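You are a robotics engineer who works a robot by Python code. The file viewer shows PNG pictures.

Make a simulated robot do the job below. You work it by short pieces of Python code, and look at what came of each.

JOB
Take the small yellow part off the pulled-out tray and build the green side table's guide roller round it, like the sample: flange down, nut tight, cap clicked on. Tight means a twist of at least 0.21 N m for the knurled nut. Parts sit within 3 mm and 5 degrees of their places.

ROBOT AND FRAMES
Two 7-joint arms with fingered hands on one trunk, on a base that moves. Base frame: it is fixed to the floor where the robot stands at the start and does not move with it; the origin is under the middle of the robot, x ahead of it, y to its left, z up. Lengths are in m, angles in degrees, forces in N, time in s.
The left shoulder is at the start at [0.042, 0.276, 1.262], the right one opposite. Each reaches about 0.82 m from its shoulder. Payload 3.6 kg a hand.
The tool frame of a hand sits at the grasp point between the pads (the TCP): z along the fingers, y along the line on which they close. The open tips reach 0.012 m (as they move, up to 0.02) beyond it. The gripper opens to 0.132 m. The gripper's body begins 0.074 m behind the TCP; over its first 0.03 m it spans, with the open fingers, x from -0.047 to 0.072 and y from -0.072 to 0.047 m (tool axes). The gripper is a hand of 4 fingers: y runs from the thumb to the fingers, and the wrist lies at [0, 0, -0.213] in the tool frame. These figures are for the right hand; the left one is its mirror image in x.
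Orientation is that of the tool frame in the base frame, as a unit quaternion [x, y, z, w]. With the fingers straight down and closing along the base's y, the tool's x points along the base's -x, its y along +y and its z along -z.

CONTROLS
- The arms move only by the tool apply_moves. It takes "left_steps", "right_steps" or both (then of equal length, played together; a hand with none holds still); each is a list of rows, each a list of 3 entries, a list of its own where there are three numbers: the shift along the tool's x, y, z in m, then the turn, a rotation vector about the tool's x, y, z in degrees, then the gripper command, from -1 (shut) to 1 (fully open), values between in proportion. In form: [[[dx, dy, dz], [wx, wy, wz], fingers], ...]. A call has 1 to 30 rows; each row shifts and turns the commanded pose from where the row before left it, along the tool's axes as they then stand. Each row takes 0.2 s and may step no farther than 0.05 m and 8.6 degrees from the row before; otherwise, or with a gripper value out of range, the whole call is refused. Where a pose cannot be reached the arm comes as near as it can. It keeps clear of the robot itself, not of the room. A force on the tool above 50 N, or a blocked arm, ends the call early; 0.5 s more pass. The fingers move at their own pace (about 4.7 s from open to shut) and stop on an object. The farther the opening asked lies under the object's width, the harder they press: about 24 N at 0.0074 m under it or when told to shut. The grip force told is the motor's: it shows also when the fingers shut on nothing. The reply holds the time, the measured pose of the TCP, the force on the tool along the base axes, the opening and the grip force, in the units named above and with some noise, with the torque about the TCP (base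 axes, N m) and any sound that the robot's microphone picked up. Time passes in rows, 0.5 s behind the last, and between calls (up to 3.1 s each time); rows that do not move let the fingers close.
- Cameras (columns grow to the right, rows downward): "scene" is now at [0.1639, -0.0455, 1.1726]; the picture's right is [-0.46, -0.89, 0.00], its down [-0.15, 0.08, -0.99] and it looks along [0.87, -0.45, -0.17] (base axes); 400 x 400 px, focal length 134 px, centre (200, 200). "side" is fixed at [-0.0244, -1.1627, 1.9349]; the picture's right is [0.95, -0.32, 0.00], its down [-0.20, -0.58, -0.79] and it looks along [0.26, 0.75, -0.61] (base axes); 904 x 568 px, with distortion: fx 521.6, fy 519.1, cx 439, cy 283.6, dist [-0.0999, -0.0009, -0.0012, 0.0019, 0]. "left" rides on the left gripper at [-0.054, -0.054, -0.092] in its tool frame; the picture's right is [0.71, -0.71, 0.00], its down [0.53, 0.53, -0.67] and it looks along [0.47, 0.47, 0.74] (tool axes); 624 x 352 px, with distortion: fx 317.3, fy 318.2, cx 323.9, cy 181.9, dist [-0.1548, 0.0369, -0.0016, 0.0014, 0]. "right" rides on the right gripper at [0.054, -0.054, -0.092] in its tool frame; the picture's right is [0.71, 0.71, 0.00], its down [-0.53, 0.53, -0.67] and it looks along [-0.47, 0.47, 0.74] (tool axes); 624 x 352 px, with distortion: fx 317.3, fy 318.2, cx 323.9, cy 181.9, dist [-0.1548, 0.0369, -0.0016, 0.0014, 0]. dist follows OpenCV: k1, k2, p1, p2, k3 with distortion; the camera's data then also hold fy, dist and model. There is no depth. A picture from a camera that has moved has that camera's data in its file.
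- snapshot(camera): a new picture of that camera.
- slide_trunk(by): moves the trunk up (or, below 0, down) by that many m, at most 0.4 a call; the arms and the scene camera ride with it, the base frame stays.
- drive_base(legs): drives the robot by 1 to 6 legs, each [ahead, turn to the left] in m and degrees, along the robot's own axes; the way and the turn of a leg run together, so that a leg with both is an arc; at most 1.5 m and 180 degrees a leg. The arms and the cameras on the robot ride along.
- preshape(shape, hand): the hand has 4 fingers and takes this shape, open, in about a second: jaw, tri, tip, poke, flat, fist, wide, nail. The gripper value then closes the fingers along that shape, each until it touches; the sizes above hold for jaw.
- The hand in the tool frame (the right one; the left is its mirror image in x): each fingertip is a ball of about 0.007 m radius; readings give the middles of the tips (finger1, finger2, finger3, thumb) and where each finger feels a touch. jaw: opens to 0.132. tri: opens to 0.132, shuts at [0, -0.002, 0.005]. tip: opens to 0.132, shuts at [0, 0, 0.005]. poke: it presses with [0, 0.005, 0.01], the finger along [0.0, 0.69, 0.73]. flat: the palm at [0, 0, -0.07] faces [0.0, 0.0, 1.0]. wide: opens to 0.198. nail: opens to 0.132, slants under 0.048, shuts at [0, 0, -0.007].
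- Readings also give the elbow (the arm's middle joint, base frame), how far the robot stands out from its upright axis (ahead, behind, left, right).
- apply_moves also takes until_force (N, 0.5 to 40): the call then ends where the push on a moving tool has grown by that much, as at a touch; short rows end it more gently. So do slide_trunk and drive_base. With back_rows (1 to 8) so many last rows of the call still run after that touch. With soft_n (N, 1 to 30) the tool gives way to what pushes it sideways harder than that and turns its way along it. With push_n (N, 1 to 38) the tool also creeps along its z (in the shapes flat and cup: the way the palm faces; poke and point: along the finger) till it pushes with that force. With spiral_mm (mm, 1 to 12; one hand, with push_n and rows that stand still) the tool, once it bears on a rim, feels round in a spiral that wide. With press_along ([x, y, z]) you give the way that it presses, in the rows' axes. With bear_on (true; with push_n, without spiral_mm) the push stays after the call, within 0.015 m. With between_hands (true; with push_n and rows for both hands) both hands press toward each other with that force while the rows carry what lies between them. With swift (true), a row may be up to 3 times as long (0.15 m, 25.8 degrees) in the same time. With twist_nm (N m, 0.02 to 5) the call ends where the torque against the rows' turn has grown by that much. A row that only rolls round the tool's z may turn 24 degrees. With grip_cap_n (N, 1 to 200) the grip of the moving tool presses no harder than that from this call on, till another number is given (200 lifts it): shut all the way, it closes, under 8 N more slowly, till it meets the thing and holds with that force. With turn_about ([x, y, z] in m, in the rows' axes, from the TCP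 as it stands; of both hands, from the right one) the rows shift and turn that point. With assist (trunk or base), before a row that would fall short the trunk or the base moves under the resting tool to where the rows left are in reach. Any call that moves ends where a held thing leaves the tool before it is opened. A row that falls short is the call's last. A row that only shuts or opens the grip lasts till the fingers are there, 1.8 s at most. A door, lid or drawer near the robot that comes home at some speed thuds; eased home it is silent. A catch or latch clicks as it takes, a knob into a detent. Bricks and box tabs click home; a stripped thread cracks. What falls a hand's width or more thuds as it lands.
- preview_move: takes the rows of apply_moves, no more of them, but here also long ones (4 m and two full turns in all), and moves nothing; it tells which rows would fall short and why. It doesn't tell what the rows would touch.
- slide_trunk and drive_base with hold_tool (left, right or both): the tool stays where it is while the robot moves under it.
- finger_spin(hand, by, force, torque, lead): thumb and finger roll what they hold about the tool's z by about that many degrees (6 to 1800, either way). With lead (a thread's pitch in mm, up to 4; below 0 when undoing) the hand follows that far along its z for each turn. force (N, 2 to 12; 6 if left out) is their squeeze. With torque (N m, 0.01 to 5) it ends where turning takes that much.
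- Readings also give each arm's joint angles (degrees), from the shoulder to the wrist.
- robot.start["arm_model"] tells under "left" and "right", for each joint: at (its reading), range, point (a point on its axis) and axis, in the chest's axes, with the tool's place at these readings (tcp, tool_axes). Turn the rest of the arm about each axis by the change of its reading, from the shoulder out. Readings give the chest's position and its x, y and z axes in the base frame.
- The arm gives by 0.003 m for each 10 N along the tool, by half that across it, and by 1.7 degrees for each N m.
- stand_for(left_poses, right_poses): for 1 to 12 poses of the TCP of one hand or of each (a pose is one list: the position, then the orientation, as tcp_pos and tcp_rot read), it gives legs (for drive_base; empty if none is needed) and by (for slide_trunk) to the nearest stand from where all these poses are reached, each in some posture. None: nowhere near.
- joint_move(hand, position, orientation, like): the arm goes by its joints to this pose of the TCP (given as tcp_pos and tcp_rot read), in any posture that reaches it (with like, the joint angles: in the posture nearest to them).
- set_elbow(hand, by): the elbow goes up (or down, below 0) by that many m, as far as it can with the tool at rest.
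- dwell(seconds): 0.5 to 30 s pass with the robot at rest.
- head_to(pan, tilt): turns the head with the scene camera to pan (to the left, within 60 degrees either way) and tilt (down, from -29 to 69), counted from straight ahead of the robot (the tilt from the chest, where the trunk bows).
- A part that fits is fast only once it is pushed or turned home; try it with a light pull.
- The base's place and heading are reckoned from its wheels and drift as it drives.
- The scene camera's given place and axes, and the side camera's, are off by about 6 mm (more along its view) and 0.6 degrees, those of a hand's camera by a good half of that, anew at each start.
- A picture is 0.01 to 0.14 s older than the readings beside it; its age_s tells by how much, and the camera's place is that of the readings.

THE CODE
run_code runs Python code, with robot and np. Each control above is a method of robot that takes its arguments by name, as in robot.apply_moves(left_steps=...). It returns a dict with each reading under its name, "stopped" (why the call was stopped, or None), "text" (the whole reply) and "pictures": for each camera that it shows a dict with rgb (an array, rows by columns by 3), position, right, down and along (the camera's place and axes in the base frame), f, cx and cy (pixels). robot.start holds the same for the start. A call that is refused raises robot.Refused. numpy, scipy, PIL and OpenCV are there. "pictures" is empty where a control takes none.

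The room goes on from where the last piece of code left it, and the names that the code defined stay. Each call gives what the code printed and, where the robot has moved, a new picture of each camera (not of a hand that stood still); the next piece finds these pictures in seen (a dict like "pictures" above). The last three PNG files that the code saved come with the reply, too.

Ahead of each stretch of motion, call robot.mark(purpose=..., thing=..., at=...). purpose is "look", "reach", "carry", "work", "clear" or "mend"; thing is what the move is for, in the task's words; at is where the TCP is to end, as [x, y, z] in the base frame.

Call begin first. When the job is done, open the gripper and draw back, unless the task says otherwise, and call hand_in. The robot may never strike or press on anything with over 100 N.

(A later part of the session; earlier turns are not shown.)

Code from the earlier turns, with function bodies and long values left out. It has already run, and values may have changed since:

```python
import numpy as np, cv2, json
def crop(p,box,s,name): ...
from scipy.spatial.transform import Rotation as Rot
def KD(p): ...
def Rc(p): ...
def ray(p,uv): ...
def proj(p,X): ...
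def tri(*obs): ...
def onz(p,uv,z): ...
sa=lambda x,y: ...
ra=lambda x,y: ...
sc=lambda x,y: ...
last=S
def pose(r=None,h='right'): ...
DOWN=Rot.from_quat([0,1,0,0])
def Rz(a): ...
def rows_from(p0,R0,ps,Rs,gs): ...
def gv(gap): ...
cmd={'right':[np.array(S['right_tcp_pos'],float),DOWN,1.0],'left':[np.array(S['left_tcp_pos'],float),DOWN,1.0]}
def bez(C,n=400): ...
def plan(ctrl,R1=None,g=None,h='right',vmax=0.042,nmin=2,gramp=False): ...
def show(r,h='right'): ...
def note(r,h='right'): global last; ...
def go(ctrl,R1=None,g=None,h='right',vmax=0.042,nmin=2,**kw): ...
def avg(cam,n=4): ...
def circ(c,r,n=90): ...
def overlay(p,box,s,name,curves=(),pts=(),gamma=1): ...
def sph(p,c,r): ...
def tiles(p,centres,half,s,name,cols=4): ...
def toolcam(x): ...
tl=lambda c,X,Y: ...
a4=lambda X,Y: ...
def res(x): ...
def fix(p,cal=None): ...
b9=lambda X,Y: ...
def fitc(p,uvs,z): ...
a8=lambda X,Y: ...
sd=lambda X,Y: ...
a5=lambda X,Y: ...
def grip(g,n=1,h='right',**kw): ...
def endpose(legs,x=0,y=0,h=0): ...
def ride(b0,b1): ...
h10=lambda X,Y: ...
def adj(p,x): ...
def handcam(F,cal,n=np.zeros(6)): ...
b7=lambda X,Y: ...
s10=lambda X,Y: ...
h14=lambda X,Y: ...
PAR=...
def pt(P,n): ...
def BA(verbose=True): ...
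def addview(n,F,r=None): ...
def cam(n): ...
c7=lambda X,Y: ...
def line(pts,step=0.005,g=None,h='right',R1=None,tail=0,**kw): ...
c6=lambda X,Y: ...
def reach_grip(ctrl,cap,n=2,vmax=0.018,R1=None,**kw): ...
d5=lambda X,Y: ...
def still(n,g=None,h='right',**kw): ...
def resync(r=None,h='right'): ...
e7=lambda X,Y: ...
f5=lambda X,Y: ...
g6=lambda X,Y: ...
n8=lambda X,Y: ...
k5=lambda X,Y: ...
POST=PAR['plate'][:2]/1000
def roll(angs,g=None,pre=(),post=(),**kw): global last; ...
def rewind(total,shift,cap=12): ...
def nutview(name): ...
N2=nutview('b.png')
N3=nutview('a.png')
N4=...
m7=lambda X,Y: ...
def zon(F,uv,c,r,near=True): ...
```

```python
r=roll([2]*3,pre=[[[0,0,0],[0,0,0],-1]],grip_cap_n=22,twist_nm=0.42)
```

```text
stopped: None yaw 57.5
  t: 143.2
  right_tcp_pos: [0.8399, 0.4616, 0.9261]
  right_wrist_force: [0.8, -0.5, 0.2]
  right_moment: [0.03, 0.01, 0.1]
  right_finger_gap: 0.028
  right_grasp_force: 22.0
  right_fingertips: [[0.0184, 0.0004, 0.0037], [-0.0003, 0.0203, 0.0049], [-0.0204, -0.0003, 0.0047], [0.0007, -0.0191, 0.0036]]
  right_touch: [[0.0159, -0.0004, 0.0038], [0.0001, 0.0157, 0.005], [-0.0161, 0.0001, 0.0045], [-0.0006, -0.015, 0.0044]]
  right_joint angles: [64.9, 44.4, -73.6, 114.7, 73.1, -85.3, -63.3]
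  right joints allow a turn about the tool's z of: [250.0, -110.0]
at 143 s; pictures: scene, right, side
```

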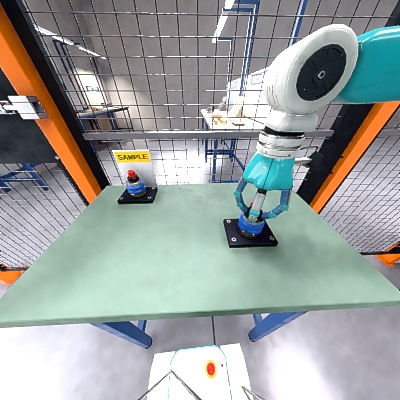

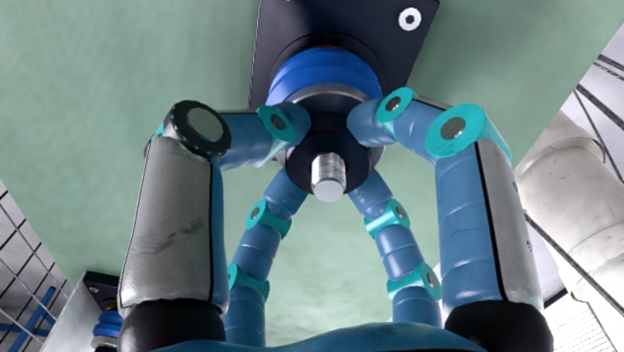

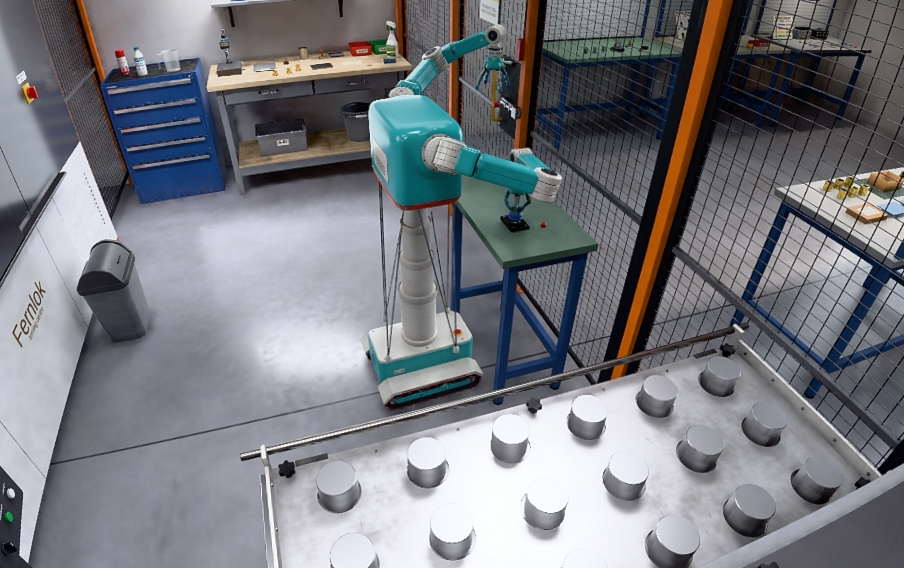

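```python
r=roll([2.5]*8,twist_nm=0.24)
```

```text
stopped: stopped in row 4 (right hand): the torque grew by the amount asked; the commanded pose is now the measured one yaw 52.7
  t: 144.4
  right_tcp_pos: [0.8399, 0.4617, 0.9261]
  right_wrist_force: [1.8, -0.4, 1.1]
  right_moment: [0.01, -0.02, 0.17]
  right_finger_gap: 0.028
  right_grasp_force: 21.6
  right_fingertips: [[0.0184, 0.0004, 0.0037], [-0.0003, 0.0203, 0.0049], [-0.0204, -0.0003, 0.0047], [0.0007, -0.0191, 0.0036]]
  right_touch: [[0.0156, 0.0, 0.0031], [0.0001, 0.0154, 0.0049], [-0.0161, 0.0001, 0.0049], [0.0004, -0.0152, 0.0035]]
  right_joint angles: [64.5, 44.3, -73.1, 114.7, 72.9, -85.7, -58.8]
  right joints allow a turn about the tool's z of: [240.0, -110.0]
  stopped in row 4 (right hand): the torque grew by the amount asked; the commanded pose is now the measured one
at 144 s; pictures: scene, right, side
```

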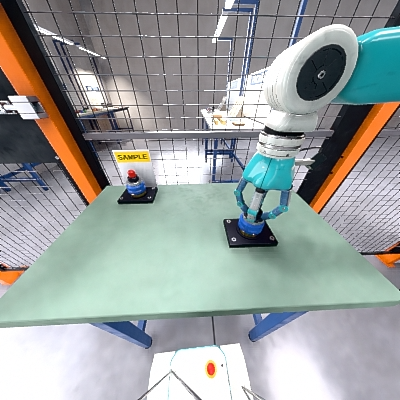

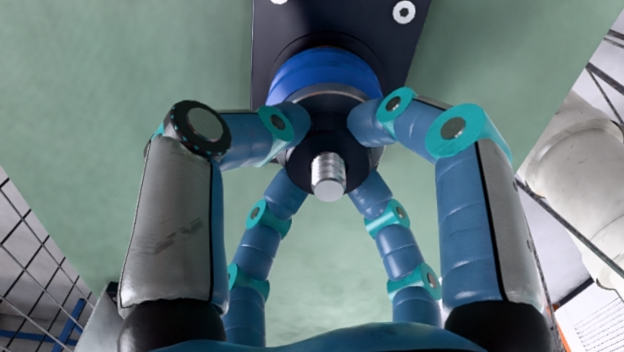

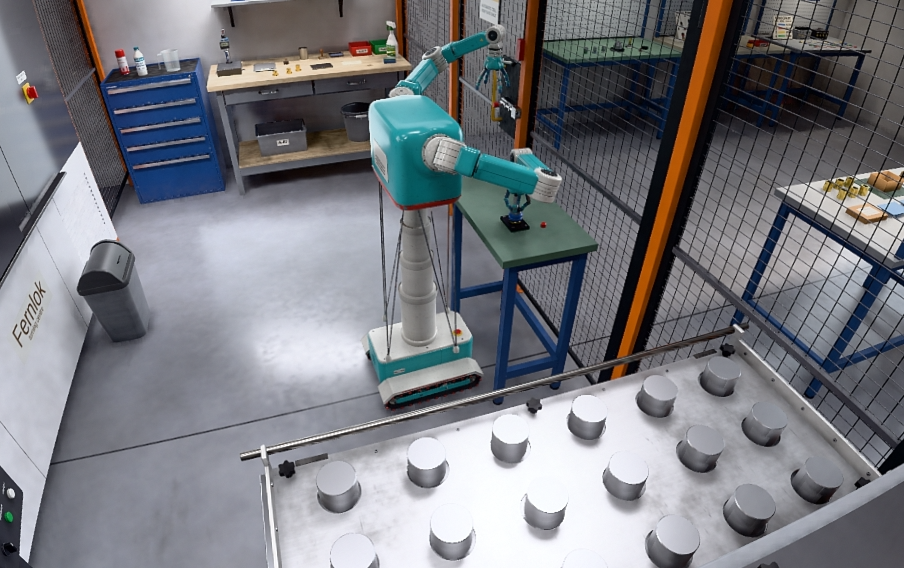

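```python
Na=fix(avg('right',6))
r=roll([1.25]*3,twist_nm=0.3)
Nb=fix(avg('right',6))
overlay(Na,(290,80,370,150),10,'a.png',gamma=0.45);overlay(Nb,(290,80,370,150),10,'b.png',gamma=0.45)
```

```text
stopped: None yaw 49.0
  t: 145.5
  right_tcp_pos: [0.84, 0.4616, 0.9261]
  right_wrist_force: [-2.4, 0.1, 1.2]
  right_moment: [0.02, -0.03, 0.2]
  right_finger_gap: 0.028
  right_grasp_force: 22.2
  right_fingertips: [[0.0184, 0.0004, 0.0037], [-0.0003, 0.0203, 0.0049], [-0.0204, -0.0003, 0.0047], [0.0007, -0.0191, 0.0036]]
  right_touch: [[0.0154, 0.0002, 0.0037], [0.0001, 0.0161, 0.0045], [-0.0159, 0.0, 0.0044], [0.0004, -0.0157, 0.0037]]
  right_joint angles: [64.1, 44.2, -72.7, 114.5, 72.9, -85.9, -55.4]
  right joints allow a turn about the tool's z of: [240.0, -120.0]
at 145 s; pictures: scene, right, side, a.png, b.png
```

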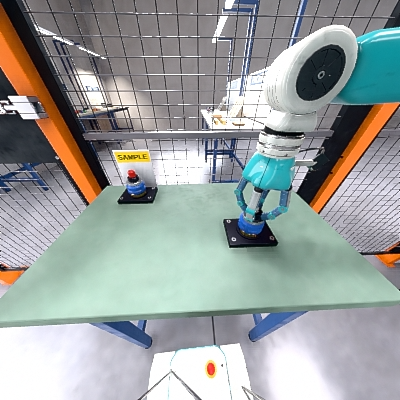

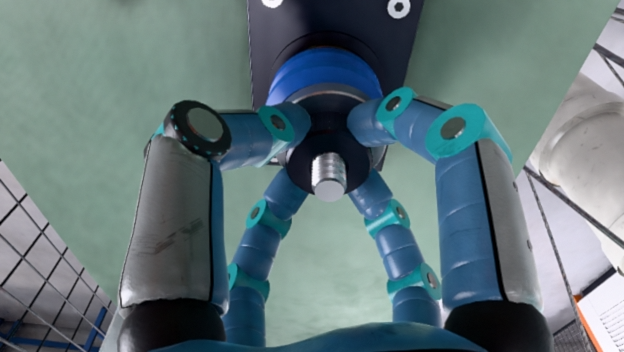

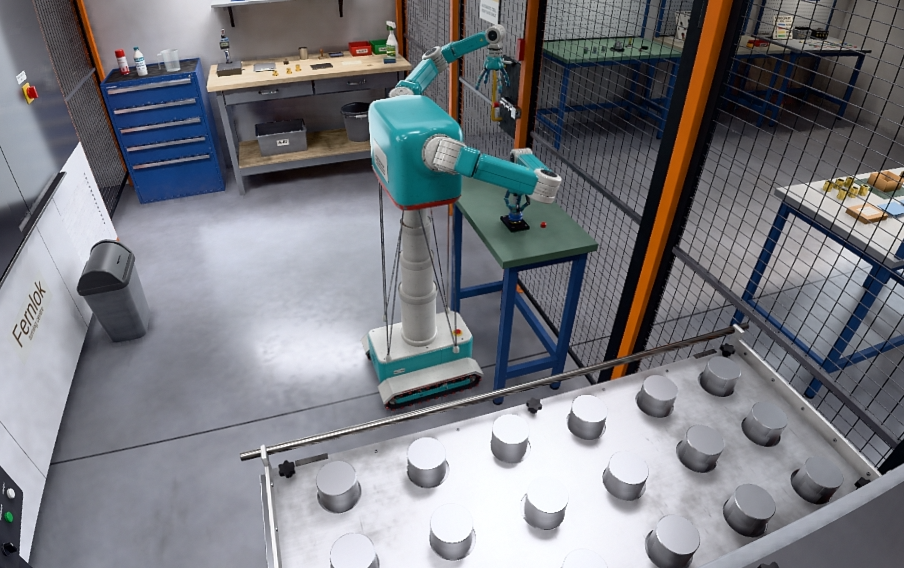

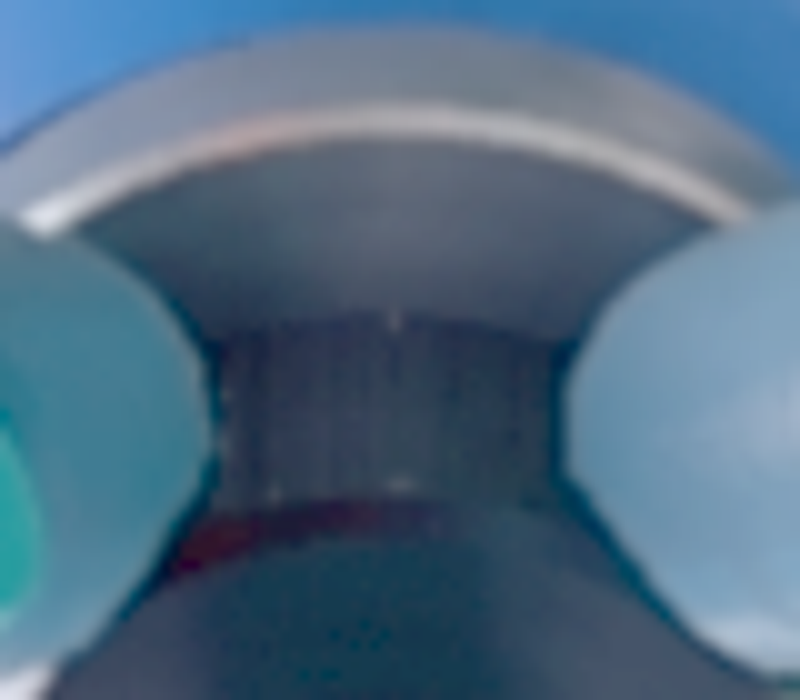

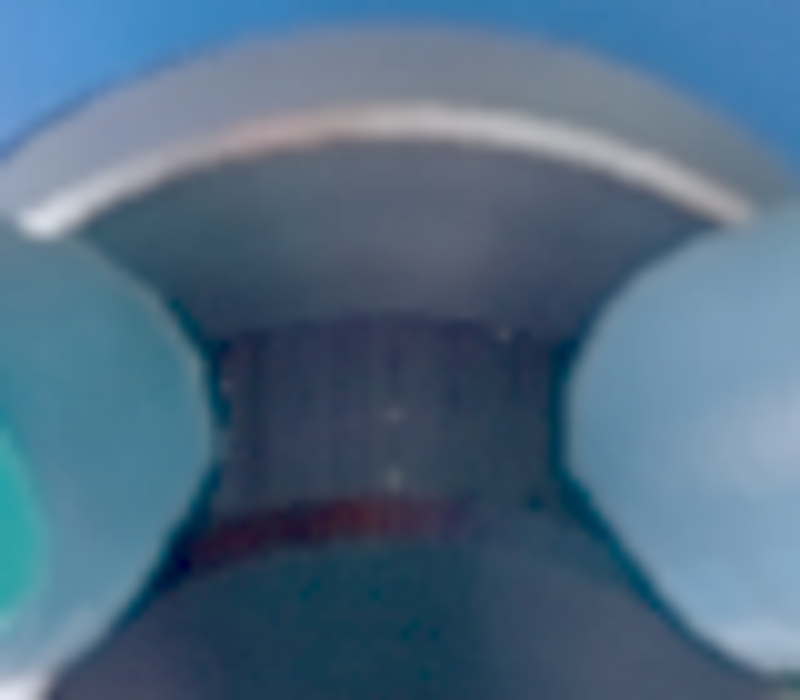

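```python
for i in range(3):
    r=roll([2]*4,twist_nm=0.45)
    if r['stopped'] or r['right_moment'][2]>=0.29: break
Nc=fix(avg('right',6))
overlay(Nc,(290,80,370,150),10,'a.png',gamma=0.45)
```

```text
stopped: None yaw 41.2
  t: 146.8
  right_tcp_pos: [0.84, 0.4617, 0.926]
  right_wrist_force: [-1.8, -0.8, 0.5]
  right_moment: [-0.01, 0.02, 0.3]
  right_finger_gap: 0.0281
  right_grasp_force: 21.8
  right_fingertips: [[0.0184, 0.0004, 0.0037], [-0.0003, 0.0203, 0.0049], [-0.0189, 0.0005, 0.0043], [0.0007, -0.0191, 0.0036]]
  right_touch: [[0.0151, -0.0002, 0.0044], [0.0, 0.0159, 0.0053], [-0.0166, 0.0002, 0.0042], [-0.0003, -0.0152, 0.0042]]
  right_joint angles: [63.5, 44.0, -71.9, 114.5, 72.5, -86.6, -47.9]
  right joints allow a turn about the tool's z of: [230.0, -130.0]
at 147 s; pictures: scene, right, side, a.png
```

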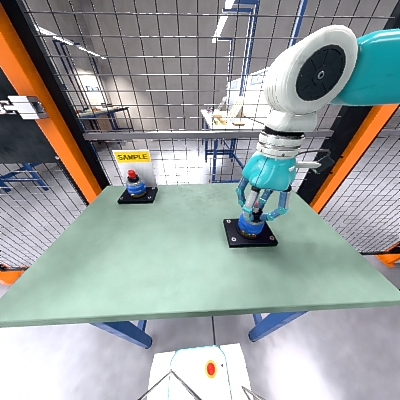

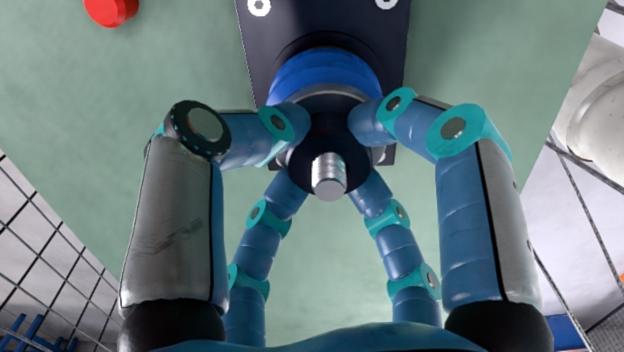

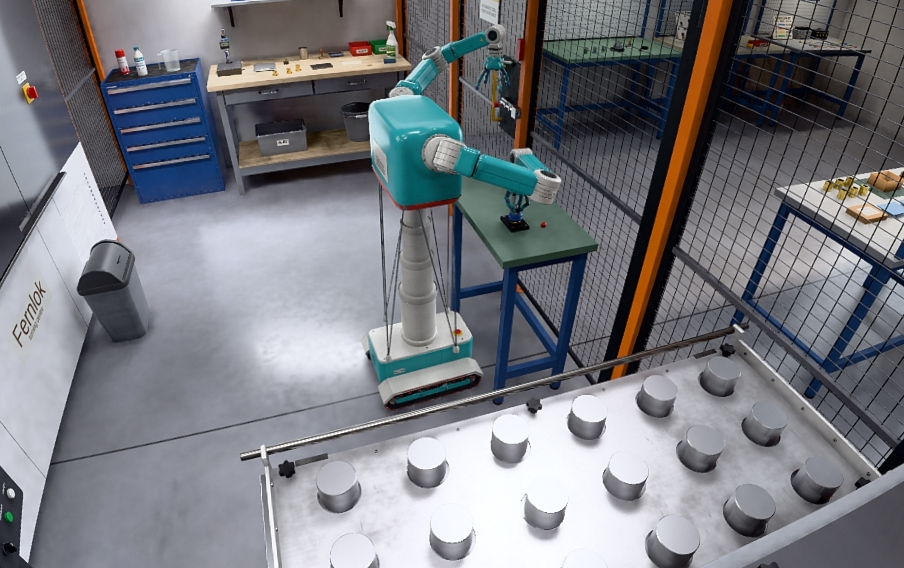

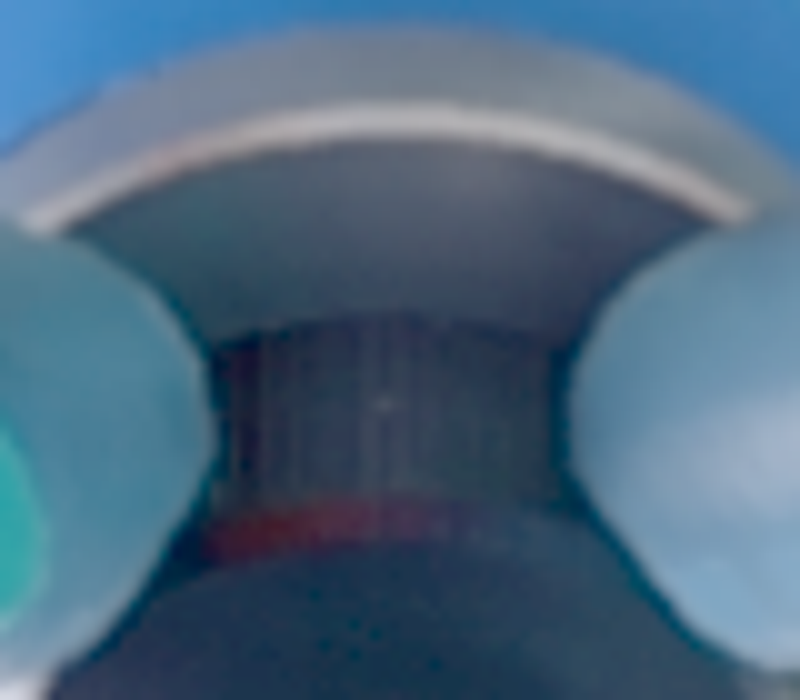

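```python
robot.mark(purpose='clear',thing='knurled nut',at=[0.84,0.462,0.965])
r=still(1,g=gv(0.044))
F=resync(); cmd['right'][1]=Rot.from_quat(r['right_tcp_rot']); print(cmd['right'][0],(cmd['right'][1]*DOWN.inv()).as_rotvec(degrees=True),(F['Rt']*DOWN.inv()).as_rotvec(degrees=True))
xy=cmd['right'][0][:2].copy()
tg=[0.9412,0.4097,0.90]
ctrl=[[*xy,0.985],[*xy,1.0],[0.9412,0.4097,0.98],tg]
robot.mark(purpose='reach',thing='red cap',at=[0.9412,0.4097,0.865])
r=go(ctrl,R1=Rz(40),g=gv(0.04),vmax=0.03)
K1=fix(avg('right',6)); rK1=last; print(K1['tcp'])
overlay(K1,(280,60,380,160),9,'a.png')
```

```text
stopped: None
t: 148.1
right_tcp_pos: [0.84, 0.4625, 0.9254]
right_tcp_rot: [-0.349, 0.937, 0.005, 0.001]
right_wrist_force: [0.9, 0.5, -0.4]
right_mean force: [-0.73, -0.34, 0.66]
right_moment: [-0.04, 0.02, -0.02]
right_finger_gap: 0.046
right_grasp_force: 0.1
right_shape: jaw
right_fingertips: [[0.0287, 0.0, 0.0053], [-0.0003, 0.0291, 0.0055], [-0.0276, -0.0005, 0.0049], [0.0003, -0.0279, 0.0049]]
right_joint angles: [63.4, 44.0, -71.9, 114.4, 72.5, -86.6, -47.5]
right_elbow: [0.7807, 0.1776, 1.1624]
right joints allow a turn about the tool's z of: [230.0, -130.0]
trunk travel left (down, up): [-0.514, 0.162]
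robot x, y, heading: [0.4622, 0.5936, 1.6]
stands out: [0.542, 0.26, 0.547, 0.485]
chest position: [0.4659, 0.5944, 1.2359]
[0.8414 0.4611 0.9243] [ 0.5853 -0.1171 40.8569] [ 0.4591  0.0086 40.7037]
stopped: None
t: 150.8
right_tcp_pos: [0.9401, 0.4109, 0.9029]
right_tcp_rot: [-0.341, 0.94, -0.003, -0.001]
right_wrist_force: [-0.1, 0.3, 0.2]
right_moment: [-0.06, 0.0, -0.01]
right_finger_gap: 0.0409
right_grasp_force: 0.0
right_shape: jaw
right_fingertips: [[0.0254, 0.0005, 0.0051], [0.0, 0.0248, 0.0053], [-0.0255, 0.0007, 0.0051], [-0.0005, -0.0269, 0.0053]]
right_joint angles: [63.2, 44.3, -70.3, 92.4, 74.5, -82.3, -68.4]
right_elbow: [0.7815, 0.1742, 1.1661]
right joints allow a turn about the tool's z of: [260.0, -100.0]
trunk travel left (down, up): [-0.514, 0.162]
robot x, y, heading: [0.4622, 0.5936, 1.6]
stands out: [0.542, 0.26, 0.547, 0.493]
chest position: [0.466, 0.5943, 1.2359]
[0.9396 0.4105 0.9024]
at 151 s; pictures: scene, right, side, a.png
```

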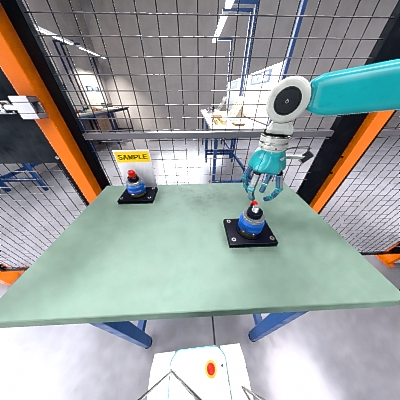

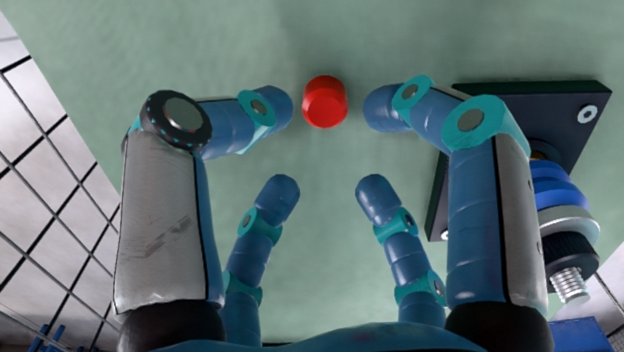

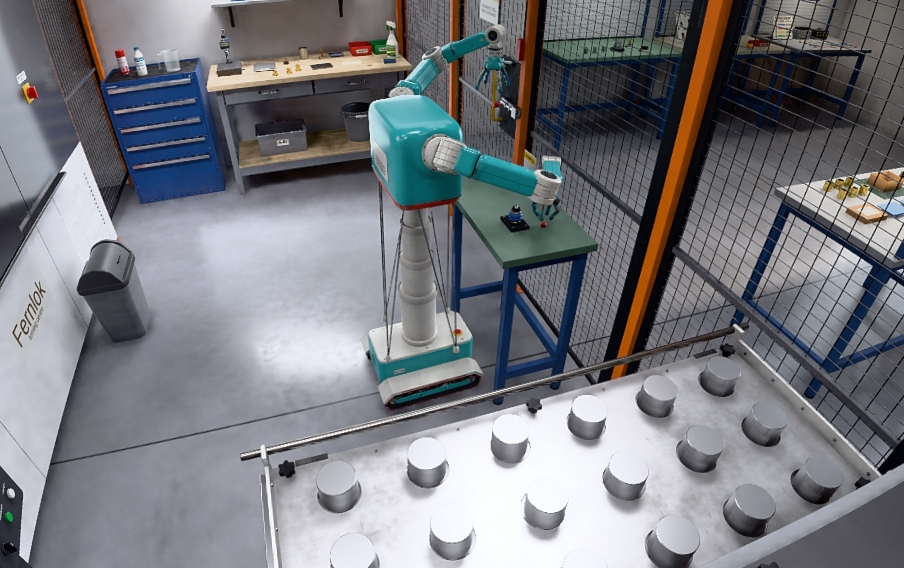

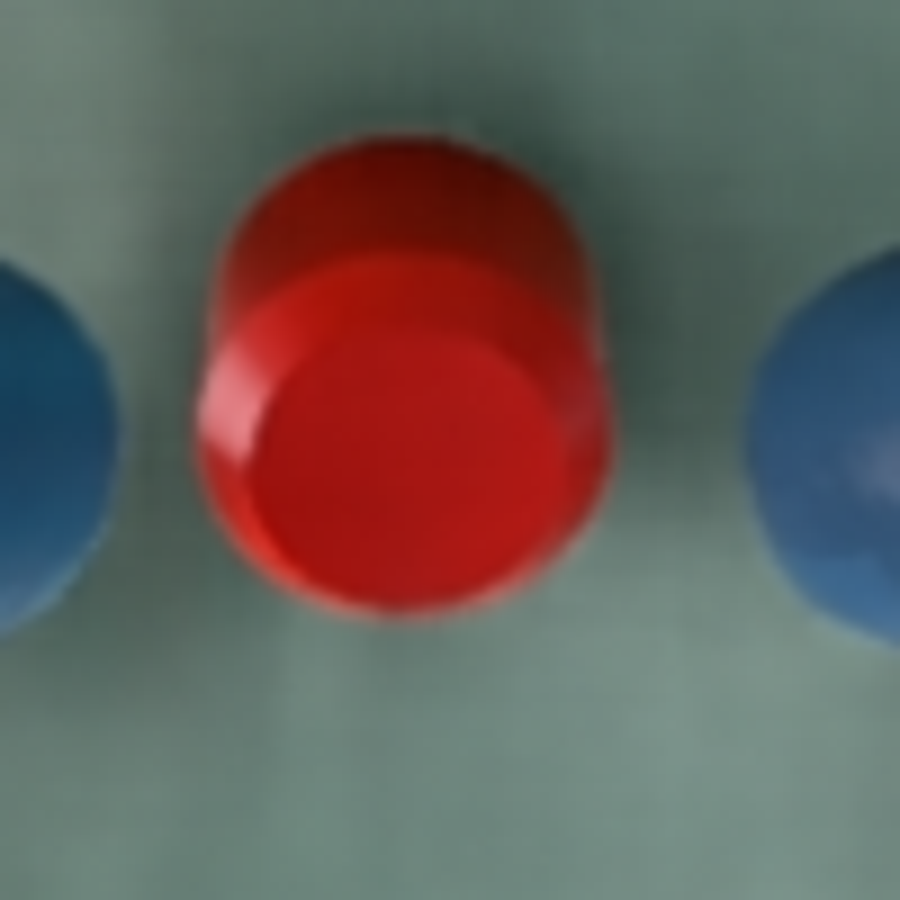

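```python
q9=lambda X,Y:(280+X/9,60+Y/9)
ct=[q9(*q) for q in [(407,330),(248,470),(566,470),(405,612),(295,370),(520,370),(295,570)]]
cs=[q9(*q) for q in [(407,250),(197,430),(616,430),(260,305),(555,305)]]
cb=[q9(*q) for q in [(407,133),(290,168),(525,168),(235,225),(578,225)]]
for z in (0.867,0.869,0.871): print('top',fitc(K1,ct,z))
for z in (0.864,0.866,0.868): print('sh',fitc(K1,cs,z))
for z in (0.851,0.853): print('bot',fitc(K1,cb,z))
print((K1['Rt']*Rz(40).inv()).as_rotvec(degrees=True),(Rot.from_quat(rK1['right_tcp_rot'])*Rz(40).inv()).as_rotvec(degrees=True))
```

```text
top [0.9407 0.4096 0.867  0.0159 0.    ]
top [0.9406 0.4084 0.869  0.0156 0.    ]
top [0.9405 0.4073 0.871  0.0154 0.    ]
sh [0.9407 0.4095 0.864  0.0212 0.    ]
sh [0.9406 0.4084 0.866  0.0209 0.    ]
sh [0.9405 0.4073 0.868  0.0205 0.    ]
bot [0.9406 0.409  0.851  0.0212 0.    ]
bot [0.9405 0.408  0.853  0.0209 0.    ]
[-0.4761  0.0851 -0.1304] [-0.3623 -0.0099 -0.1219]
at 151 s; pictures: none, as the robot has not moved
```

```python
cmd['right'][1]=Rot.from_rotvec([-0.42,0.04,0],degrees=True)*Rz(40)
cmd['right'][0]=np.array([0.9398,0.4107,0.9026])
robot.mark(purpose='reach',thing='red cap',at=[0.9406,0.409,0.8655])
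r=reach_grip([[0.9406,0.409,0.885],[0.9406,0.409,0.8655]],16,vmax=0.014,R1=Rz(40))
K2=fix(avg('right',4)); print(K2['tcp'])
overlay(K2,(270,90,390,210),8,'a.png')
```

```text
stopped: None
t: 153.8
right_tcp_pos: [0.9414, 0.4087, 0.8649]
right_tcp_rot: [-0.341, 0.94, 0.0, 0.0]
right_wrist_force: [-0.5, 0.5, 0.3]
right_mean force: [0.29, 0.9, -0.22]
right_moment: [0.02, 0.0, -0.03]
right_finger_gap: 0.0194
right_grasp_force: 16.0
right_shape: jaw
right_fingertips: [[0.012, 0.0009, 0.0051], [0.0001, 0.0132, 0.0044], [-0.0154, 0.0, 0.0047], [0.0, -0.0144, 0.0043]]
right_touch: [[0.0086, 0.0006, 0.0034], [-0.0001, 0.0101, 0.0038], [-0.0117, -0.0005, 0.0042], [-0.0001, -0.0115, 0.0035]]
right_joint angles: [60.2, 42.3, -71.7, 88.6, 71.8, -78.6, -70.3]
right_elbow: [0.7733, 0.1809, 1.1469]
right joints allow a turn about the tool's z of: [290.0, -100.0]
trunk travel left (down, up): [-0.514, 0.162]
robot x, y, heading: [0.4622, 0.5936, 1.6]
stands out: [0.542, 0.26, 0.547, 0.488]
chest position: [0.466, 0.5944, 1.2359]
[0.9404 0.4094 0.8663]
at 154 s; pictures: scene, right, side, a.png
```

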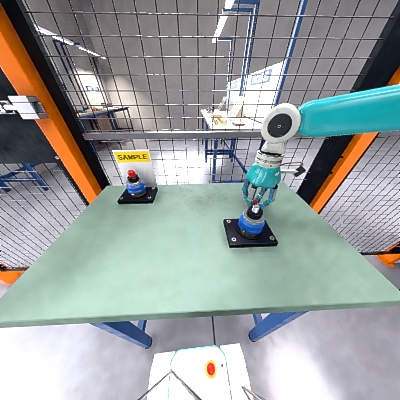

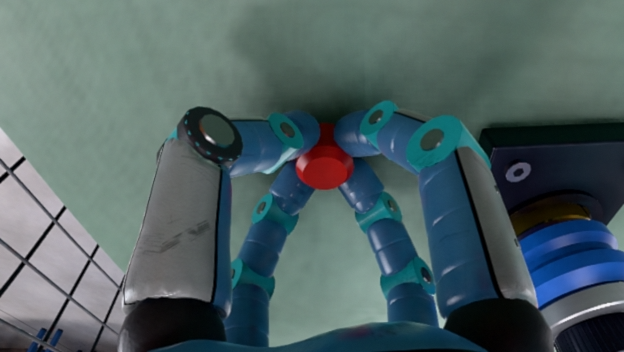

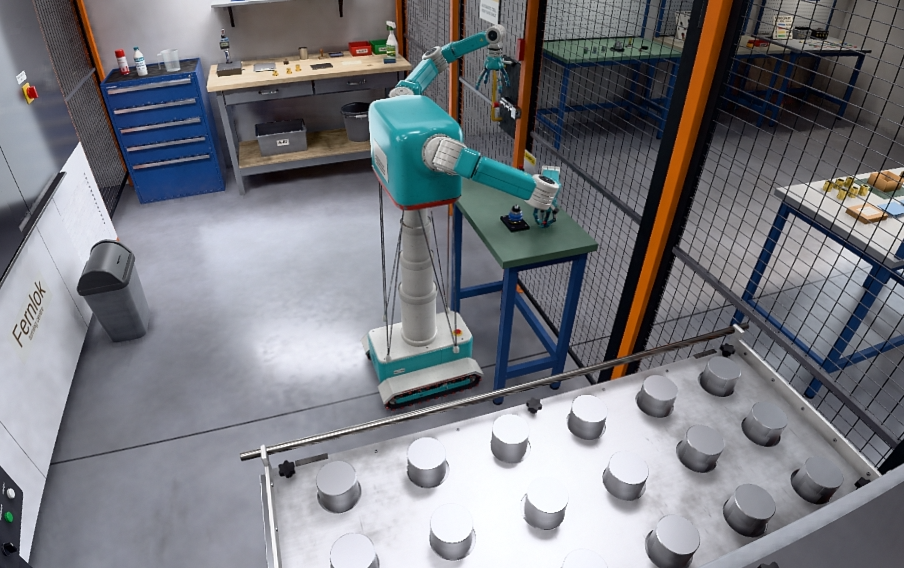

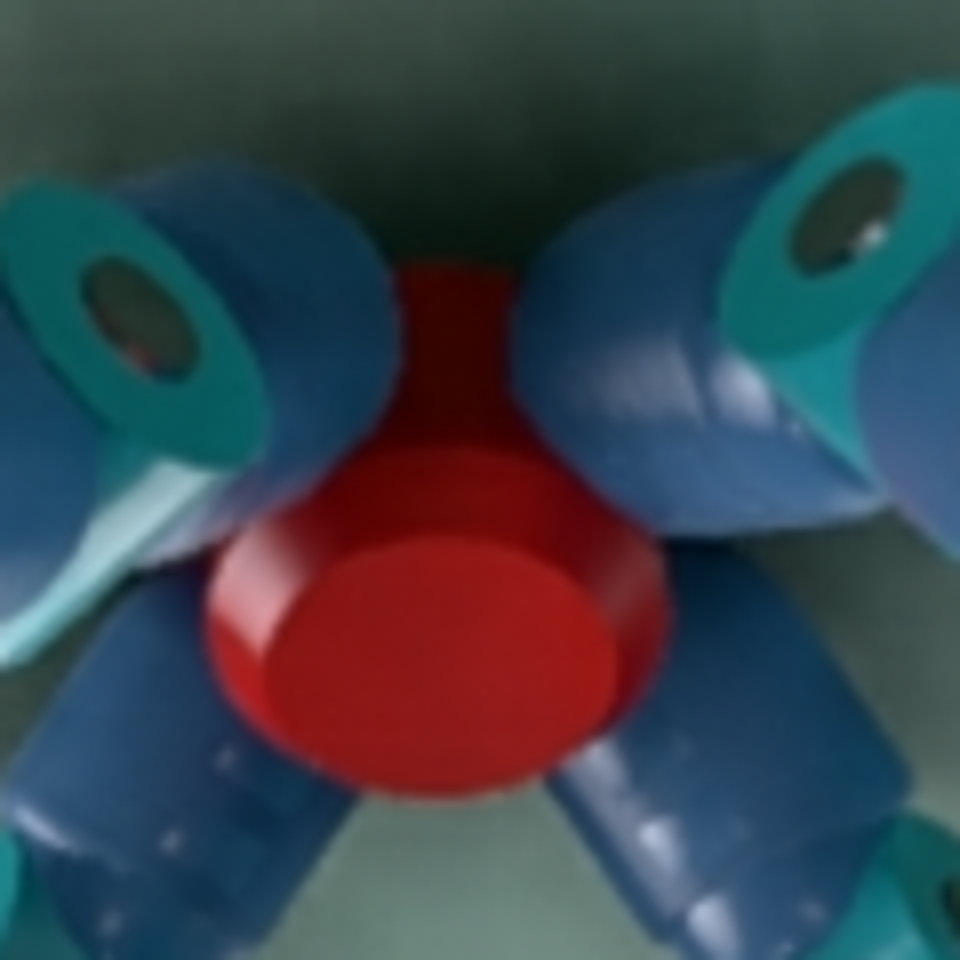

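```python
a=cmd['right'][0][:2].copy()
xy=POST-Rz(40).apply([-0.0014,-0.0006,0])[:2]; print(xy)
ctrl=[[*a,0.95],[*a,0.99],[*xy,1.01],[*xy,0.99],[*xy,0.961]]
robot.mark(purpose='carry',thing='red cap',at=[*xy,0.943])
r=go(ctrl,vmax=0.026)
K3=fix(avg('right',8)); rK3=last; print(K3['tcp'])
overlay(K3,(230,0,430,210),5.5,'a.png',pts=proj(K3,[pt(PAR,k) for k in('FR','NL','FL','NR')]),gamma=0.6)
overlay(K3,(270,90,390,210),8,'b.png',gamma=0.7)
H6=adj(avg('scene',4),PAR['scene'])
overlay(H6,(225,170,295,250),12,'c.png',[proj(H6,[[*POST,0.86],[*POST,1.0]])])
```

```text
[0.838  0.4624]
stopped: None
t: 156.5
right_tcp_pos: [0.8374, 0.4611, 0.9602]
right_tcp_rot: [-0.341, 0.94, 0.0, 0.0]
right_wrist_force: [-0.4, 0.0, 0.2]
right_moment: [0.0, 0.0, -0.01]
right_finger_gap: 0.0194
right_grasp_force: 15.8
right_shape: jaw
right_fingertips: [[0.012, 0.0009, 0.0051], [0.0001, 0.0132, 0.0044], [-0.0154, 0.0, 0.0047], [0.0, -0.0144, 0.0043]]
right_touch: [[0.0091, -0.0006, 0.0038], [0.0003, 0.0096, 0.004], [-0.0118, -0.0004, 0.0042], [-0.0004, -0.0109, 0.0028]]
right_joint angles: [66.2, 45.1, -69.0, 117.2, 76.5, -90.1, -44.6]
right_elbow: [0.7835, 0.1757, 1.1802]
right joints allow a turn about the tool's z of: [220.0, -130.0]
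trunk travel left (down, up): [-0.514, 0.162]
robot x, y, heading: [0.4622, 0.5936, 1.6]
stands out: [0.542, 0.26, 0.547, 0.487]
chest position: [0.4659, 0.5943, 1.2357]
[0.8366 0.4614 0.9608]
at 157 s; pictures: scene, right, side, a.png, b.png, c.png
```

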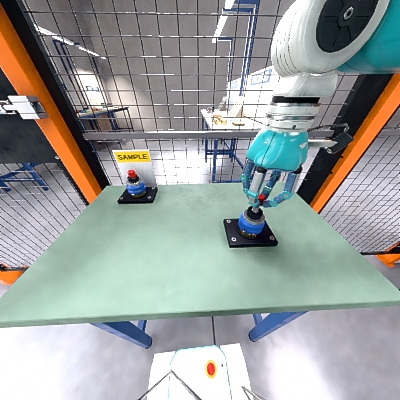

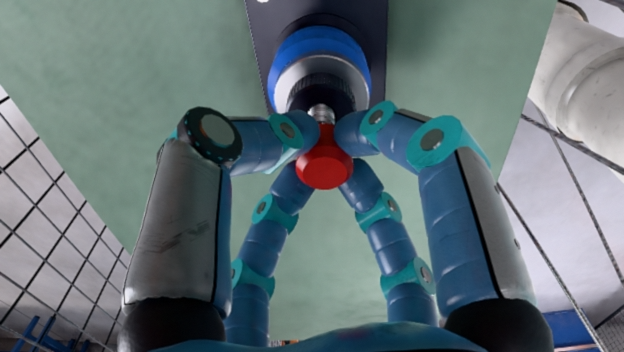

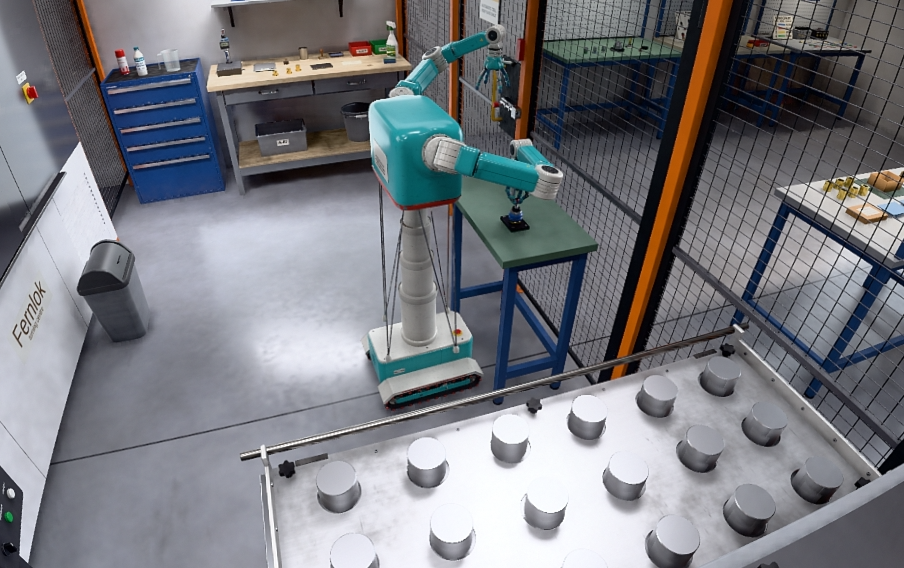

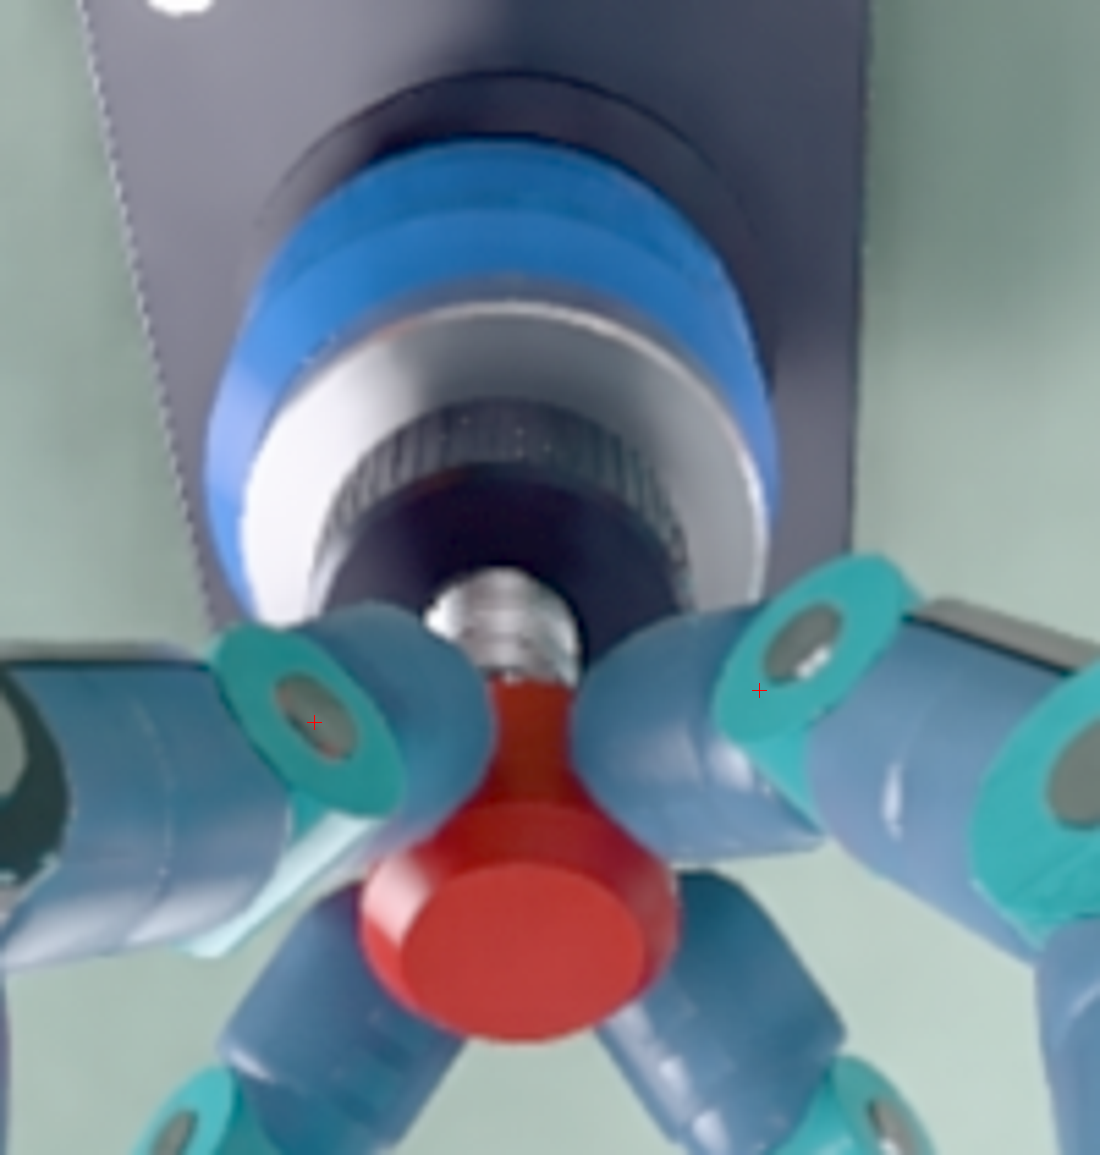

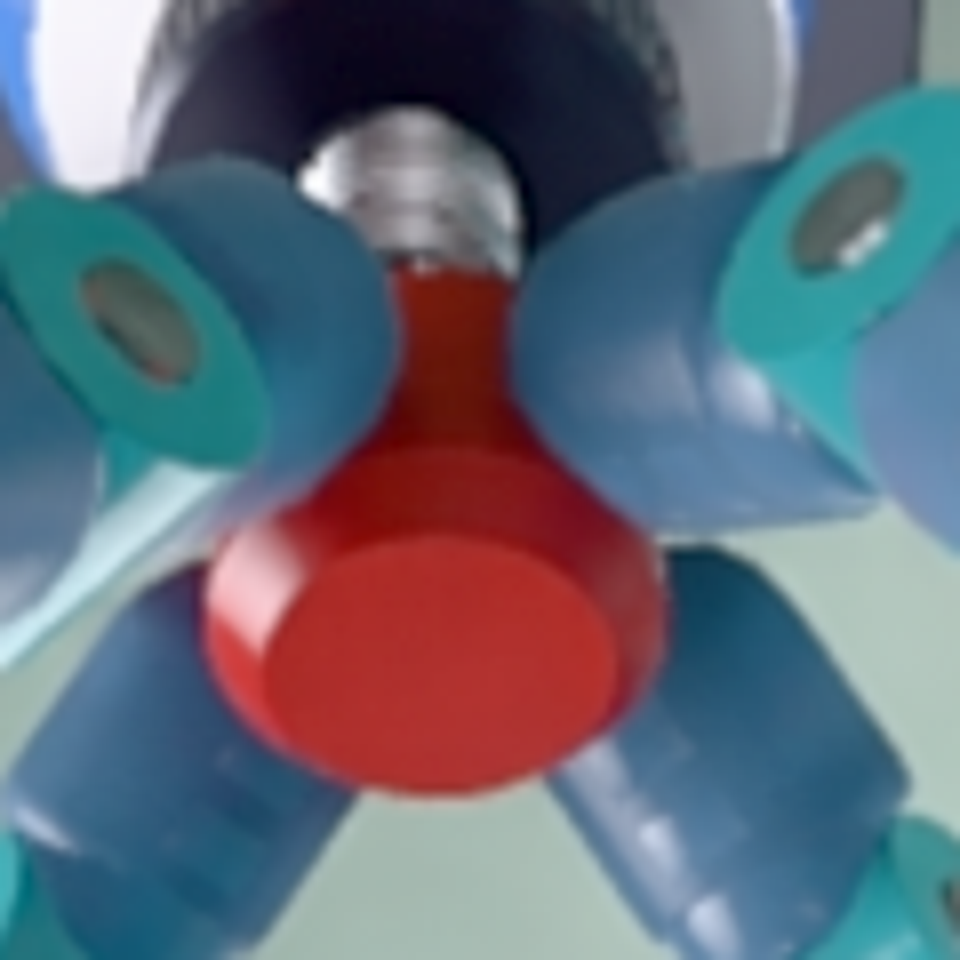

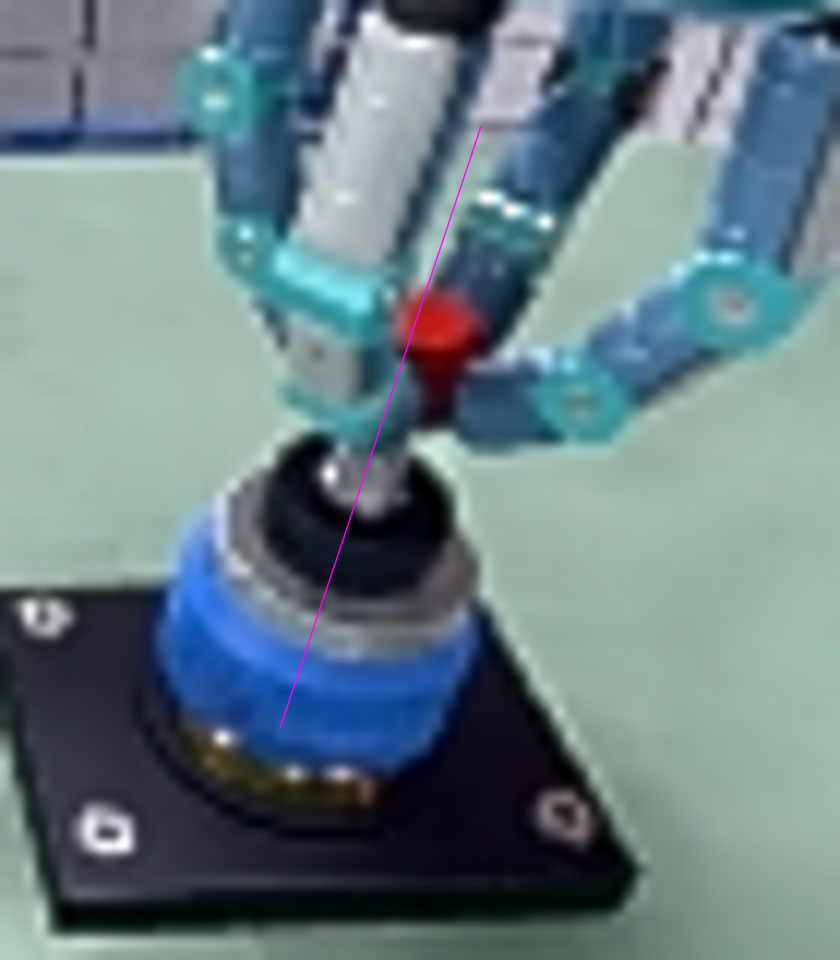

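```python
wK=[k5(*q) for q in [(505,298),(240,545),(770,545),(330,356),(680,356),(262,445),(748,445)]]
wE=[k5(*q) for q in [(545,322),(283,535),(807,525),(370,382),(720,380)]]
rK=[k5(*q) for q in [(507,72),(400,96),(615,96),(320,148),(695,150),(268,212),(745,215)]]
rE=[k5(*q) for q in [(542,79),(435,103),(650,103),(355,150),(730,152)]]
cE=cam('E3')
print('E3 washer',fitc(cE,wE,0.9125),'ring',fitc(cE,rE,0.8655),'POST',POST)
print('K3 washer',fitc(K3,wK,0.9125),'ring',fitc(K3,rK,0.8655))
nK=[k5(*q) for q in [(503,463),(420,482),(585,482),(350,532),(655,530),(313,600),(692,600)]]
print('K3 nut',fitc(K3,nK,0.9255))
u8=lambda X,Y:(270+X/8,90+Y/8)
cK=[u8(*q) for q in [(442,535),(263,668),(620,668),(438,799),(315,574),(568,574)]]
for z in (0.9615,0.963,0.9645): print('cap',fitc(K3,cK,z))
print('by tips',K3['tcp']+K3['Rt'].apply([-0.0015,-0.0006,0.0145]))
```

```text
E3 washer [0.839  0.4624 0.9125 0.0461 0.    ] ring [0.8395 0.4626 0.8655 0.0596 0.0001] POST [0.8395 0.4629]
K3 washer [0.8393 0.4617 0.9125 0.0464 0.0001] ring [0.8392 0.4614 0.8655 0.0582 0.0001]
K3 nut [0.8395 0.4628 0.9255 0.0317 0.0001]
cap [0.8384 0.4659 0.9615 0.0163 0.0001]
cap [0.8383 0.4646 0.963  0.0161 0.0001]
cap [0.8382 0.4633 0.9645 0.0158 0.0001]
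by tips [0.8381 0.4619 0.9463]
at 157 s; pictures: none, as the robot has not moved
```

```python
H6r=avg('scene',10);H6=adj(H6r,PAR['scene'])
sc12=lambda X,Y:(225+X/12,170+Y/12)
obs={'FL':sc12(44,617),'NL':sc12(106,831),'NR':sc12(566,816)}
d=np.mean([np.array(uv)-proj(H6,pt(PAR,k))[0] for k,uv in obs.items()],0); print([ (np.array(uv)-proj(H6,pt(PAR,k))[0]).round(2) for k,uv in obs.items()])
cur=[proj(H6,circ([*POST,z],r_))+d for z,r_ in [(0.9125,0.023),(0.9255,0.0157),(0.964,0.008)]]
overlay(H6,(238,186,274,228),24,'a.png',cur)
for z in (0.962,0.964,0.966): print(z,onz(H6,np.array(sc12(437,322))-d,z)[:2]-POST)
```

```text
[array([0.15, 0.14]), array([ 0.03, -0.12]), array([0.29, 0.17])]
0.962 [ 0.0015 -0.0043]
0.964 [-0.0011 -0.0027]
0.966 [-0.0038 -0.001 ]
at 157 s; pictures: a.png
```

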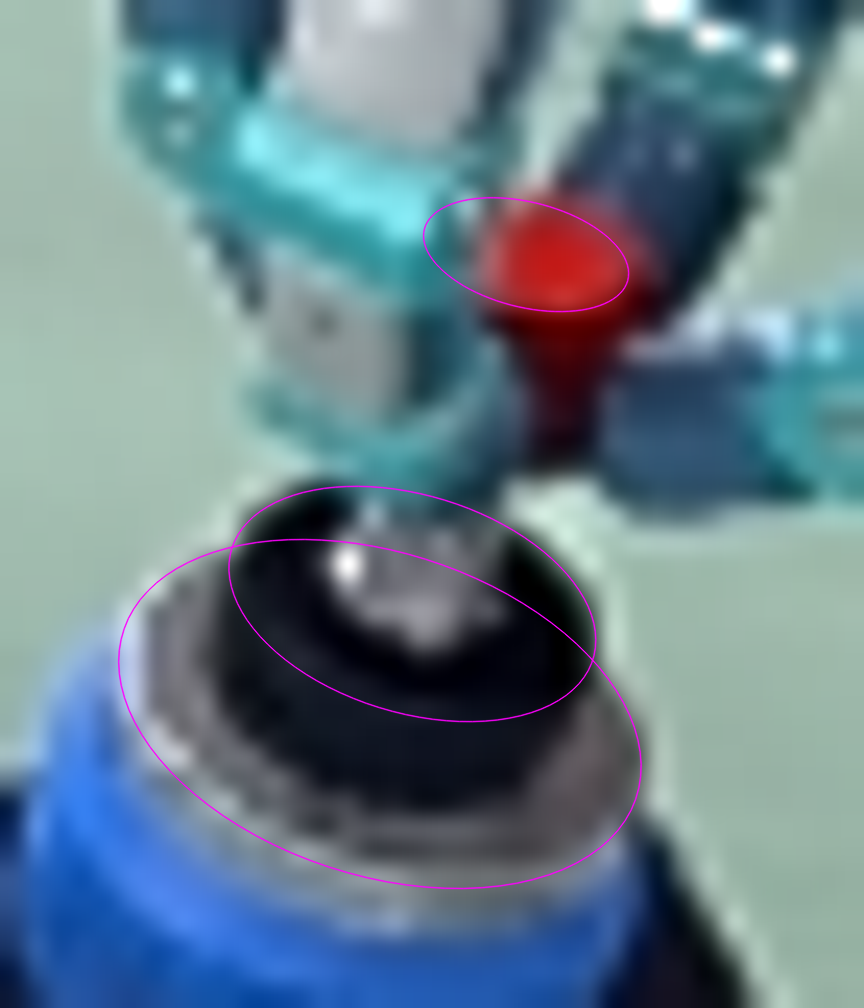

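```python
xy=cmd['right'][0][:2]+[0.0013,-0.0002]
r=line([[*xy,0.958],[*xy,0.937]],step=0.003,until_force=4,grip_cap_n=24)
K4=fix(avg('right',6)); print(K4['tcp'])
overlay(K4,(270,70,390,210),7,'a.png',gamma=0.7)
```

```text
stopped: stopped in row 8 (right hand): the force on the tool changed by as much as was asked; the commanded pose now lies on the row's line, as far along as the tool got
t: 158.6
right_tcp_pos: [0.8379, 0.4615, 0.943]
right_tcp_rot: [-0.341, 0.94, 0.0, 0.001]
right_wrist_force: [1.1, -0.3, 0.7]
right_moment: [0.03, 0.0, 0.0]
right_finger_gap: 0.0192
right_grasp_force: 24.0
right_shape: jaw
right_fingertips: [[0.012, 0.0009, 0.0051], [-0.0006, 0.0133, 0.0048], [-0.0151, 0.0, 0.0042], [0.0, -0.0144, 0.0043]]
right_touch: [[0.0091, 0.0005, 0.0042], [-0.0003, 0.0096, 0.004], [-0.0122, 0.0007, 0.0034], [-0.0004, -0.0108, 0.0037]]
right_joint angles: [64.7, 44.3, -70.4, 115.9, 74.2, -88.7, -45.4]
right_elbow: [0.7811, 0.1758, 1.1724]
right joints allow a turn about the tool's z of: [230.0, -130.0]
trunk travel left (down, up): [-0.514, 0.162]
robot x, y, heading: [0.4622, 0.5936, 1.6]
stands out: [0.542, 0.26, 0.547, 0.485]
chest position: [0.4657, 0.5943, 1.2357]
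stopped in row 8 (right hand): the force on the tool changed by as much as was asked; the commanded pose now lies on the row's line, as far along as the tool got
[0.8391 0.462  0.9433]
at 159 s; pictures: scene, right, side, a.png
```

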